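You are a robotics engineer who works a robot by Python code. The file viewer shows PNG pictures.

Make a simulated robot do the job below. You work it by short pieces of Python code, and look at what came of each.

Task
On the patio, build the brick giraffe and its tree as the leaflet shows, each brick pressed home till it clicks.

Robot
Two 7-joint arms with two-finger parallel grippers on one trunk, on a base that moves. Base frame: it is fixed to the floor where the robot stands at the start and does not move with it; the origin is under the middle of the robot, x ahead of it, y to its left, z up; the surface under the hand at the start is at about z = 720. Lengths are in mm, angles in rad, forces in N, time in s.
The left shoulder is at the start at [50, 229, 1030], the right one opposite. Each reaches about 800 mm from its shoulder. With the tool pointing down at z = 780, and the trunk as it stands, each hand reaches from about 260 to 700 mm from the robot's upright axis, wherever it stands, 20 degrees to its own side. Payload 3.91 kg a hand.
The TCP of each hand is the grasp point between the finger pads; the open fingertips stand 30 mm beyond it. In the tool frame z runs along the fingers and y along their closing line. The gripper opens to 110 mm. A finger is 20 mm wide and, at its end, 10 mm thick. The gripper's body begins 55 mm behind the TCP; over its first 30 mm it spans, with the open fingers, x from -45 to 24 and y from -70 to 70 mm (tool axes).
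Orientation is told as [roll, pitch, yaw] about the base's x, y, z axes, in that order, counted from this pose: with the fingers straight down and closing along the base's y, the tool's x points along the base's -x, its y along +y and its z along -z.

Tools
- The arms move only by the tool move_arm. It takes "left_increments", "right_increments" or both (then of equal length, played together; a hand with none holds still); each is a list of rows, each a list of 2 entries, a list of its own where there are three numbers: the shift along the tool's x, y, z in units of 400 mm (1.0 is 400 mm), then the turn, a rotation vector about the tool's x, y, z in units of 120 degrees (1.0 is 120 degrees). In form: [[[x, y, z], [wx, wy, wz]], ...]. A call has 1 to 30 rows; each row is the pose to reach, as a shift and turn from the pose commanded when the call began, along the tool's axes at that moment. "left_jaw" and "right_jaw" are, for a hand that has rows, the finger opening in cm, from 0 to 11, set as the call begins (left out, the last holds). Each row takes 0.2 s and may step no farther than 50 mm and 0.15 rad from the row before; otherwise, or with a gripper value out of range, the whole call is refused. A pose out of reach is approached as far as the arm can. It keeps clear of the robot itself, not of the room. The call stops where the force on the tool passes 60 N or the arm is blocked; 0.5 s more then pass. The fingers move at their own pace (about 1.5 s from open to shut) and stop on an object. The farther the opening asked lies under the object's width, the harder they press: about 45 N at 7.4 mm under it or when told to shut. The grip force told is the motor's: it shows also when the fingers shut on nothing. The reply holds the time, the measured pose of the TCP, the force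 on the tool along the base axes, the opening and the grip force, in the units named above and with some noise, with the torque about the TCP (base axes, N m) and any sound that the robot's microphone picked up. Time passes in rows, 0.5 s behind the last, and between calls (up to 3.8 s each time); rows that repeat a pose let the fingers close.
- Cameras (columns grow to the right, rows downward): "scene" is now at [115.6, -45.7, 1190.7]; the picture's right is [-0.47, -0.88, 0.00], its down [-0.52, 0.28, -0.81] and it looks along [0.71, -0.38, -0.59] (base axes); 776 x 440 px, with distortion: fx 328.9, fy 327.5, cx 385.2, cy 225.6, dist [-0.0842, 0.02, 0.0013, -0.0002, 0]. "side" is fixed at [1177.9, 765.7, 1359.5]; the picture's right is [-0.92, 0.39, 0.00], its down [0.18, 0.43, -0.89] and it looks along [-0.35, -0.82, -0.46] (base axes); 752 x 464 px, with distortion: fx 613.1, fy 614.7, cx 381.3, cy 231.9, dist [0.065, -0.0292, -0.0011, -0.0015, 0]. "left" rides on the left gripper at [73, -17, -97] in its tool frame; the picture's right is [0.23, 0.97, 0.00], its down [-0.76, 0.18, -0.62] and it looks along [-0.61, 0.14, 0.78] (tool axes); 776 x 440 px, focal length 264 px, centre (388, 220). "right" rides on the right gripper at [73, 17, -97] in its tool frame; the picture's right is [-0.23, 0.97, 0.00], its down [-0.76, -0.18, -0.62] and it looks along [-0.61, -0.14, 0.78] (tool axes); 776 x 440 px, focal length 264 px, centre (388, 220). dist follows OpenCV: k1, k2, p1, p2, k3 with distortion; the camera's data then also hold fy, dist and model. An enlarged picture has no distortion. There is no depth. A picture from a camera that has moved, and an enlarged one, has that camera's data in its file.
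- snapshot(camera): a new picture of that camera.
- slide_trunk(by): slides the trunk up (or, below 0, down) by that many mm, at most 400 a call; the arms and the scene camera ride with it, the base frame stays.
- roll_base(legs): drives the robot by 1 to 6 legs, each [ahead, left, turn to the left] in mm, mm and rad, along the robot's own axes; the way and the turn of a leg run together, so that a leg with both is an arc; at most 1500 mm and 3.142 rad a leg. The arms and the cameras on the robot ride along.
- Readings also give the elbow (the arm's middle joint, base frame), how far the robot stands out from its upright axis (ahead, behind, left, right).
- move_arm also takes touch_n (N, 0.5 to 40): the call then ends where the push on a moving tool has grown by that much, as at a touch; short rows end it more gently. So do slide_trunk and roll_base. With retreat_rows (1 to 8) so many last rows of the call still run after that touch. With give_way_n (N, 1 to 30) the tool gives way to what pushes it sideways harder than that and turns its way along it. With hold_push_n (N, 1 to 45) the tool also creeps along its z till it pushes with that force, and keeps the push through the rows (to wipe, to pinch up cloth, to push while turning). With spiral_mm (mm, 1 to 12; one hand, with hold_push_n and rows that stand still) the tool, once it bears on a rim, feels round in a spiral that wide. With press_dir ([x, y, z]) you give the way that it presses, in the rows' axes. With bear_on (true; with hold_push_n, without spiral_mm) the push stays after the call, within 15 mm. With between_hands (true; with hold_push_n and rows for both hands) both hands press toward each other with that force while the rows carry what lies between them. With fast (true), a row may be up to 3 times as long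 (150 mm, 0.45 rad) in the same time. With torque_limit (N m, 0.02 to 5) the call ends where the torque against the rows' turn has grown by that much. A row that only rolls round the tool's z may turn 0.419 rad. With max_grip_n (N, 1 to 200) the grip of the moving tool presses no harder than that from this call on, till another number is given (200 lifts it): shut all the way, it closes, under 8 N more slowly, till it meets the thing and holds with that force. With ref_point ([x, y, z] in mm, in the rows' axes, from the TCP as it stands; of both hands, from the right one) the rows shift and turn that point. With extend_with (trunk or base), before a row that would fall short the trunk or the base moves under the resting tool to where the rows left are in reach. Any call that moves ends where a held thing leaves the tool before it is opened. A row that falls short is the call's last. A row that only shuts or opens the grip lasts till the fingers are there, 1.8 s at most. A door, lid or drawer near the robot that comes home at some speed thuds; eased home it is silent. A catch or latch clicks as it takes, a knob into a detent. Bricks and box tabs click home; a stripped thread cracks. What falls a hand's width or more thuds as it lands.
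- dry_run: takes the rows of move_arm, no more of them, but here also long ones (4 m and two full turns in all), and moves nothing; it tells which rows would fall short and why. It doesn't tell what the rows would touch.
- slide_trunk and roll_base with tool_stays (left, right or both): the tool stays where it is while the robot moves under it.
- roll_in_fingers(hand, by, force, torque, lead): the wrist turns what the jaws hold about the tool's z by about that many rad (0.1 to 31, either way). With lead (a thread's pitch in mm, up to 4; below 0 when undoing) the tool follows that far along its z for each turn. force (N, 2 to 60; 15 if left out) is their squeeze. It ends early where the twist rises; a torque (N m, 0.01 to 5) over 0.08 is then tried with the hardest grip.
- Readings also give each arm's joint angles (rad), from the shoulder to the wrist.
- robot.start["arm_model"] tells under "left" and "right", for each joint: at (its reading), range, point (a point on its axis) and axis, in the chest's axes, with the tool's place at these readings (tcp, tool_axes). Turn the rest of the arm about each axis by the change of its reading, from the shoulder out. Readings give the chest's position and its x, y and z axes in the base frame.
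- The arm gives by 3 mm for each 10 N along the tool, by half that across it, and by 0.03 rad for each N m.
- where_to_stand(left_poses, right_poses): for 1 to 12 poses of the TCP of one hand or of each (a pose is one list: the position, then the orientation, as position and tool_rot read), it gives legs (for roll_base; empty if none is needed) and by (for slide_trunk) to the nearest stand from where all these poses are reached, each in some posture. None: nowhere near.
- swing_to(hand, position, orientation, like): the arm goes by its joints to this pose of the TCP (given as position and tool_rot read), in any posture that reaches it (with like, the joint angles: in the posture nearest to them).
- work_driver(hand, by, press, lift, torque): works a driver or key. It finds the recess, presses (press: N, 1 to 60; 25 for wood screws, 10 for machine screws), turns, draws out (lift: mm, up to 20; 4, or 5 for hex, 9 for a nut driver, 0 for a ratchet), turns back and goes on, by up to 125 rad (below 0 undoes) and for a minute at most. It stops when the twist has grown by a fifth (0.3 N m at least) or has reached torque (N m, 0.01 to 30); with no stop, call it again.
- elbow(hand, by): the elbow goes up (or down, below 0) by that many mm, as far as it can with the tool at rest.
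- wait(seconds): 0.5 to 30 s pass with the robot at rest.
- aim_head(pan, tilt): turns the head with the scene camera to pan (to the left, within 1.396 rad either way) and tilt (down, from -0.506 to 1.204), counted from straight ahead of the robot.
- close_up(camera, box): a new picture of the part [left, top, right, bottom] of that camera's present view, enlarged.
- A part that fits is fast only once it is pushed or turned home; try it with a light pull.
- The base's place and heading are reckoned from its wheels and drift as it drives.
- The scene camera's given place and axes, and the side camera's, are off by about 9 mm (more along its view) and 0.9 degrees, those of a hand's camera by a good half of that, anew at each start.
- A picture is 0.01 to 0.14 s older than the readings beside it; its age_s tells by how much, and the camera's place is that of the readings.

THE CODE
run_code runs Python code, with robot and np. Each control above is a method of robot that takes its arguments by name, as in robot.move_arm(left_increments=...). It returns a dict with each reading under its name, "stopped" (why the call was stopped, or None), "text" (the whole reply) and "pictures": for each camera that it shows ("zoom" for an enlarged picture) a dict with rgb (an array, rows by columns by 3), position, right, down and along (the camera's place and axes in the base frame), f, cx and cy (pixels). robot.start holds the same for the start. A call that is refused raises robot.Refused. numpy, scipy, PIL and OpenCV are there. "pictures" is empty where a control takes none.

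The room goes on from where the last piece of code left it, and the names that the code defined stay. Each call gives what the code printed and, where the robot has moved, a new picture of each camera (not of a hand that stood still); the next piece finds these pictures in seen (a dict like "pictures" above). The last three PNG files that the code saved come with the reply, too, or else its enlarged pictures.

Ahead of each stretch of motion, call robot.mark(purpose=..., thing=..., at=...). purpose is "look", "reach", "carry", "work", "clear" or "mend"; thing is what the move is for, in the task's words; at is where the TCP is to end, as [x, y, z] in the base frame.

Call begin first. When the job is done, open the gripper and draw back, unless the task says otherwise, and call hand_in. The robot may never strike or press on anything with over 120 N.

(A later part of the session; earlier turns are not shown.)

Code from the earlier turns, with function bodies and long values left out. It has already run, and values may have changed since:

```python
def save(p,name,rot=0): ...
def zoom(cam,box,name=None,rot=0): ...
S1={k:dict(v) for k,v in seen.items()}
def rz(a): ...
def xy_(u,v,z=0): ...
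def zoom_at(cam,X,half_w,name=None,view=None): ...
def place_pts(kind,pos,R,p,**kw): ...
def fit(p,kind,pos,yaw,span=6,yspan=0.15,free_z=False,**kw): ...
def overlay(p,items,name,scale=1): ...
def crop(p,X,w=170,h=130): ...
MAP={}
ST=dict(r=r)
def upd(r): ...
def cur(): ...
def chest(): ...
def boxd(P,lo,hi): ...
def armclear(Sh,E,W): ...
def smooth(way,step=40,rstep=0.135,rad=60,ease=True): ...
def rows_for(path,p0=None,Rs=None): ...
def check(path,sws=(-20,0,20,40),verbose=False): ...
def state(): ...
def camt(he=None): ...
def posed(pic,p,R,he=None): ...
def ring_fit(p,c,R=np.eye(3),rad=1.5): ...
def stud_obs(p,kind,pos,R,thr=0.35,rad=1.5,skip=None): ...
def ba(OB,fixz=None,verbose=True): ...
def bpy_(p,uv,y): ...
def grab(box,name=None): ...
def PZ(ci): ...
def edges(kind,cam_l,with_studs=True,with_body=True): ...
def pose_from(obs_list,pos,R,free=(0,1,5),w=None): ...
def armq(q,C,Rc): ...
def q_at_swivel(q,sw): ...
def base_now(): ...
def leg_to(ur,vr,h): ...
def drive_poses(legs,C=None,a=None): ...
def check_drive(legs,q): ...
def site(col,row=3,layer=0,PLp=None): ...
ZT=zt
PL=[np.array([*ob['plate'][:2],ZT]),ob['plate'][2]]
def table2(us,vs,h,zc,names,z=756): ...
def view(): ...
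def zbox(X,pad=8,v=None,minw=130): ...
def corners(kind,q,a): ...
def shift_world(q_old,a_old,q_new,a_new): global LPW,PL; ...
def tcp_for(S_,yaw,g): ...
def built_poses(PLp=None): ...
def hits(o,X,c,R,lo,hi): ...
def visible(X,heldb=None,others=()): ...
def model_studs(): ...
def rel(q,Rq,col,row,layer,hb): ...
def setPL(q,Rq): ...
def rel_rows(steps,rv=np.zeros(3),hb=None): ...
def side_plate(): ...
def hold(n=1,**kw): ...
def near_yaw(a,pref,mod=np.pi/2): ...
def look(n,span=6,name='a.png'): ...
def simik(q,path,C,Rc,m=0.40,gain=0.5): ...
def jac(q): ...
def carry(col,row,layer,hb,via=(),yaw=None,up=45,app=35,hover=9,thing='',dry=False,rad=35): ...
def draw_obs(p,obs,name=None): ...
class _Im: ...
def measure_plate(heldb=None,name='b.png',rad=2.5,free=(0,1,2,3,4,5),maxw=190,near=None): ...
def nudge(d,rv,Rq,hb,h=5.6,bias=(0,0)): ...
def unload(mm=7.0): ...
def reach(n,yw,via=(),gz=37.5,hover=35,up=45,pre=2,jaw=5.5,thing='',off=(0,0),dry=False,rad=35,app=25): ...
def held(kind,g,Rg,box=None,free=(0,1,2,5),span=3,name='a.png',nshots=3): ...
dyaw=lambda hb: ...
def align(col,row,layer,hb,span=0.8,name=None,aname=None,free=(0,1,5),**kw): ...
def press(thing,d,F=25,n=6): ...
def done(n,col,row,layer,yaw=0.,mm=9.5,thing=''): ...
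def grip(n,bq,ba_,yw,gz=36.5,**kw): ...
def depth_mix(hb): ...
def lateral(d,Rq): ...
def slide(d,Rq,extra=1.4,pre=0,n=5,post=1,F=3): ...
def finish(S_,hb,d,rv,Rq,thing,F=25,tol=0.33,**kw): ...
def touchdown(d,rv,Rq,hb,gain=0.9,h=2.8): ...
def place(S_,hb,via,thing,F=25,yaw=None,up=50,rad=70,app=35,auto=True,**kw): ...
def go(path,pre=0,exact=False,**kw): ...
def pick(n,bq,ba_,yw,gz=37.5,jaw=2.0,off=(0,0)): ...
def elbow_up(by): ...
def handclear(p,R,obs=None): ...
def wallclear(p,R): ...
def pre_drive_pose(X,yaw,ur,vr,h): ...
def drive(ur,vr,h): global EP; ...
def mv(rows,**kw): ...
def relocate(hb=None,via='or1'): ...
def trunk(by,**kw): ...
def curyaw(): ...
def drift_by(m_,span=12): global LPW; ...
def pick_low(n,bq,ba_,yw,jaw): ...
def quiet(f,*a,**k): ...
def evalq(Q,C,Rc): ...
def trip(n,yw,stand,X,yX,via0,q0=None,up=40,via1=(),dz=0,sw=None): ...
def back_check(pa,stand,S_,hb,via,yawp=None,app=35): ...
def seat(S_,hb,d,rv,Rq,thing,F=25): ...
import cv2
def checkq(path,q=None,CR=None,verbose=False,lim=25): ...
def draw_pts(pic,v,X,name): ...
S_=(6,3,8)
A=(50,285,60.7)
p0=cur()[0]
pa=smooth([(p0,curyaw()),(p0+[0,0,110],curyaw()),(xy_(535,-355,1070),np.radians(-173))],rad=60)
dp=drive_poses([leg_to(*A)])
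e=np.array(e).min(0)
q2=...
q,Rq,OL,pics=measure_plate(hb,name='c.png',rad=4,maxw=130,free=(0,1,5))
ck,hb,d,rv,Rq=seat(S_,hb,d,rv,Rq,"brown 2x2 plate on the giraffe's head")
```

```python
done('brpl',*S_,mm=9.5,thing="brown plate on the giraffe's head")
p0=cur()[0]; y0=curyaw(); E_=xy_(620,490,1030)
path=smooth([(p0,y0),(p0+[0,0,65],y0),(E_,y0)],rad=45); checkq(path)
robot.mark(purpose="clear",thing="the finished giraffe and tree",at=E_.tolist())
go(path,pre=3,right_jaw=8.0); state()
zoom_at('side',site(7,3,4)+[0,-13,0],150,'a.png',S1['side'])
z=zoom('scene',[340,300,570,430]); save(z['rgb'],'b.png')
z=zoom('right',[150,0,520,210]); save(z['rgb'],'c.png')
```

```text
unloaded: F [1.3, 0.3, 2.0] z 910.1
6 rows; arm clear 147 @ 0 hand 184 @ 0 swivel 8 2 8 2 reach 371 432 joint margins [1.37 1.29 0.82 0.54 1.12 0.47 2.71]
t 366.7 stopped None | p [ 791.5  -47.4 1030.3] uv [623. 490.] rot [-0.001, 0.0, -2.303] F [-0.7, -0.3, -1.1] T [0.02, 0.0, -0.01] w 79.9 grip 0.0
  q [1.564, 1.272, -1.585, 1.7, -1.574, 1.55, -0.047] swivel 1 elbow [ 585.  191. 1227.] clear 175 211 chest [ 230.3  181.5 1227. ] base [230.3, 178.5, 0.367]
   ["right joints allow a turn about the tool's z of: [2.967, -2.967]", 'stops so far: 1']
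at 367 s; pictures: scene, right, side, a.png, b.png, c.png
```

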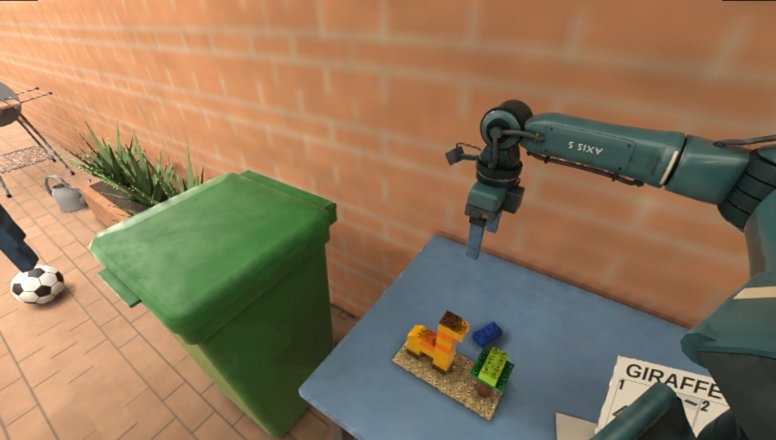

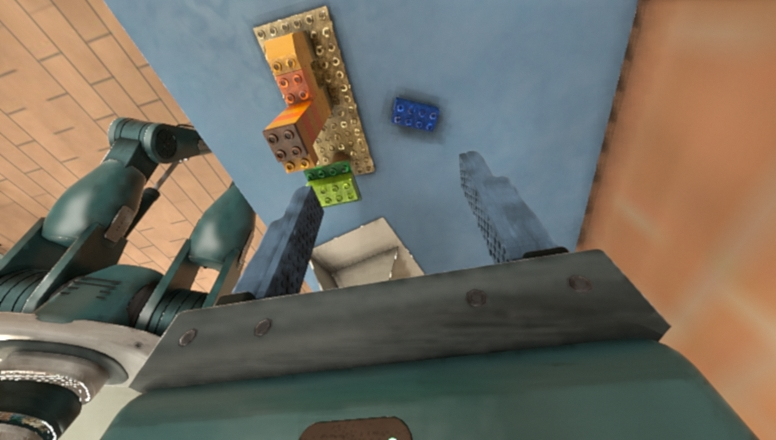

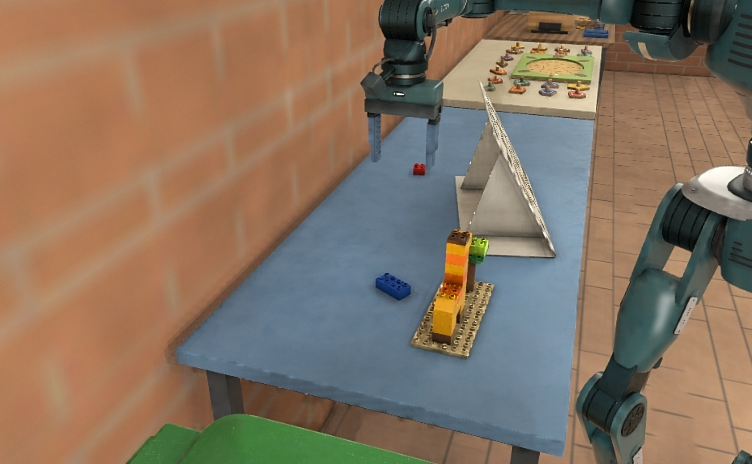

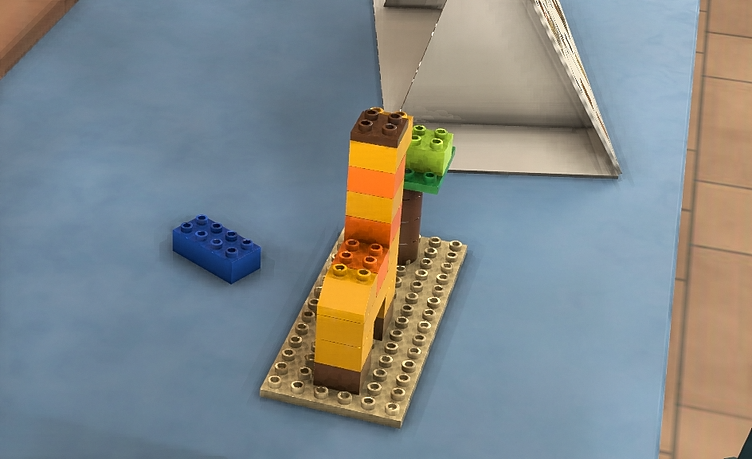

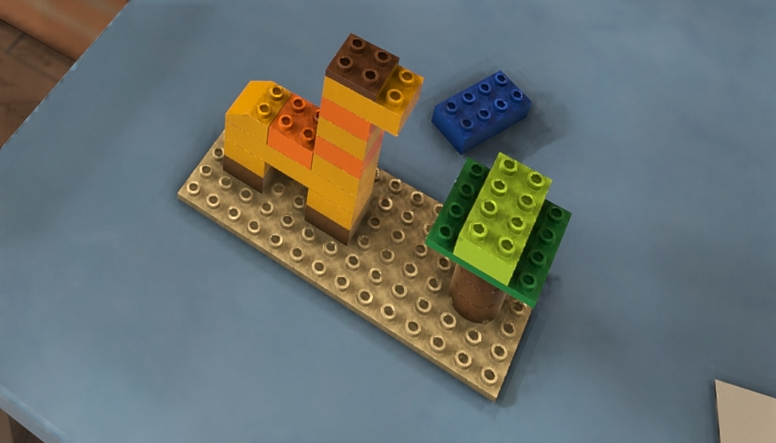

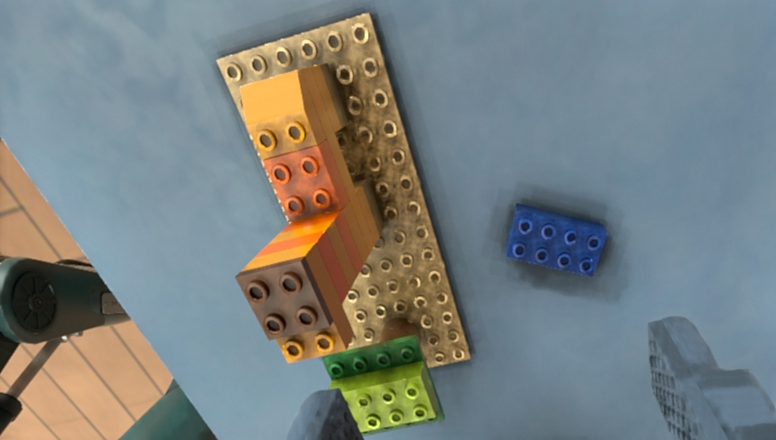

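```python
now=robot.snapshot(camera='side')['pictures']['side']['rgb']
save(np.concatenate([cv2.resize(S1['side']['rgb'][130:370,350:580],None,fx=2,fy=2),cv2.resize(now[130:370,350:580],None,fx=2,fy=2)],1),'a.png')
z=zoom('scene',[388,306,518,380]); save(z['rgb'],'b.png')
zoom_at('side',site(5,3,3)+[0,-13,0],95,'c.png',S1['side'])
q,Rq,OL,pics=measure_plate(None,name=None,rad=3,maxw=130)
```

```text
plate moved [0.99 0.14 0.83] yaw -0.0 tilt [-0.03 -0.04] n 62 rms 0.56 {8: (4, [0.03, 0.06]), 10: (2, [-0.06, 0.0]), 17: (3, [-0.02, 0.08]), 18: (6, [0.03, 0.04]), 12: (4, [-0.03, -0.33]), 13: (6, [-0.06, -0.35])}
at 367 s; pictures: a.png, b.png, c.png
```

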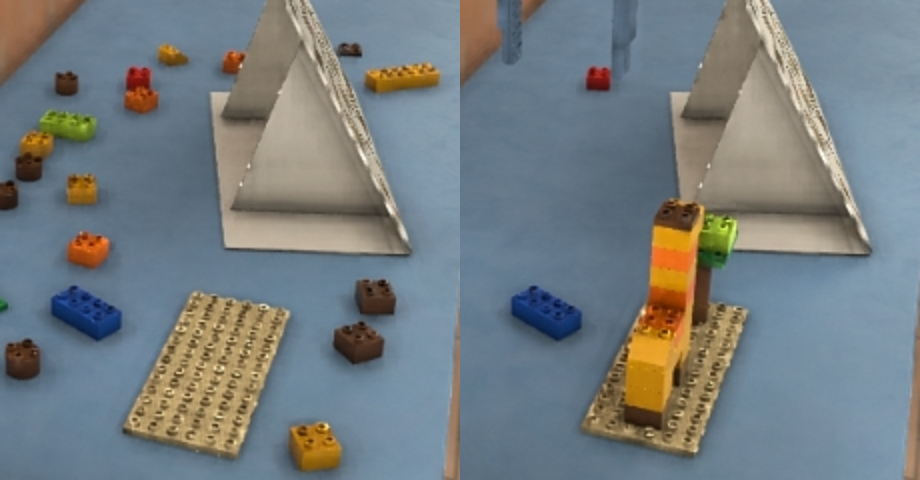

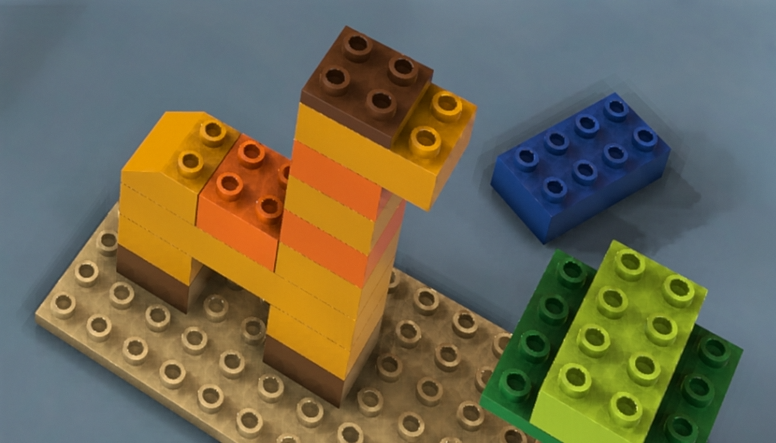

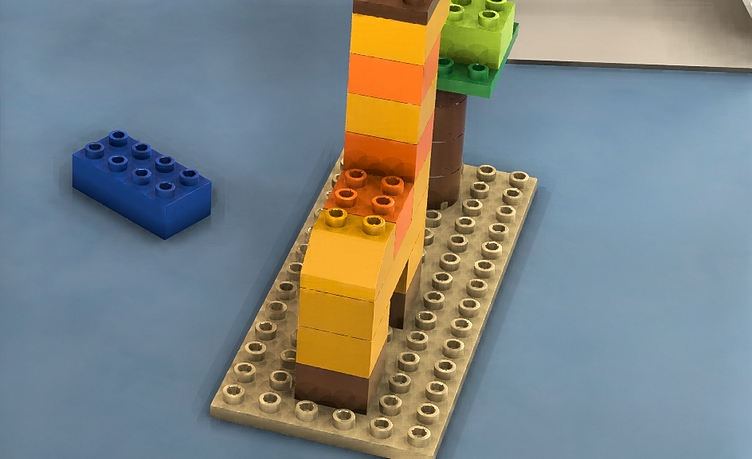

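Request:
hand_in()

```text
Handed in.
```

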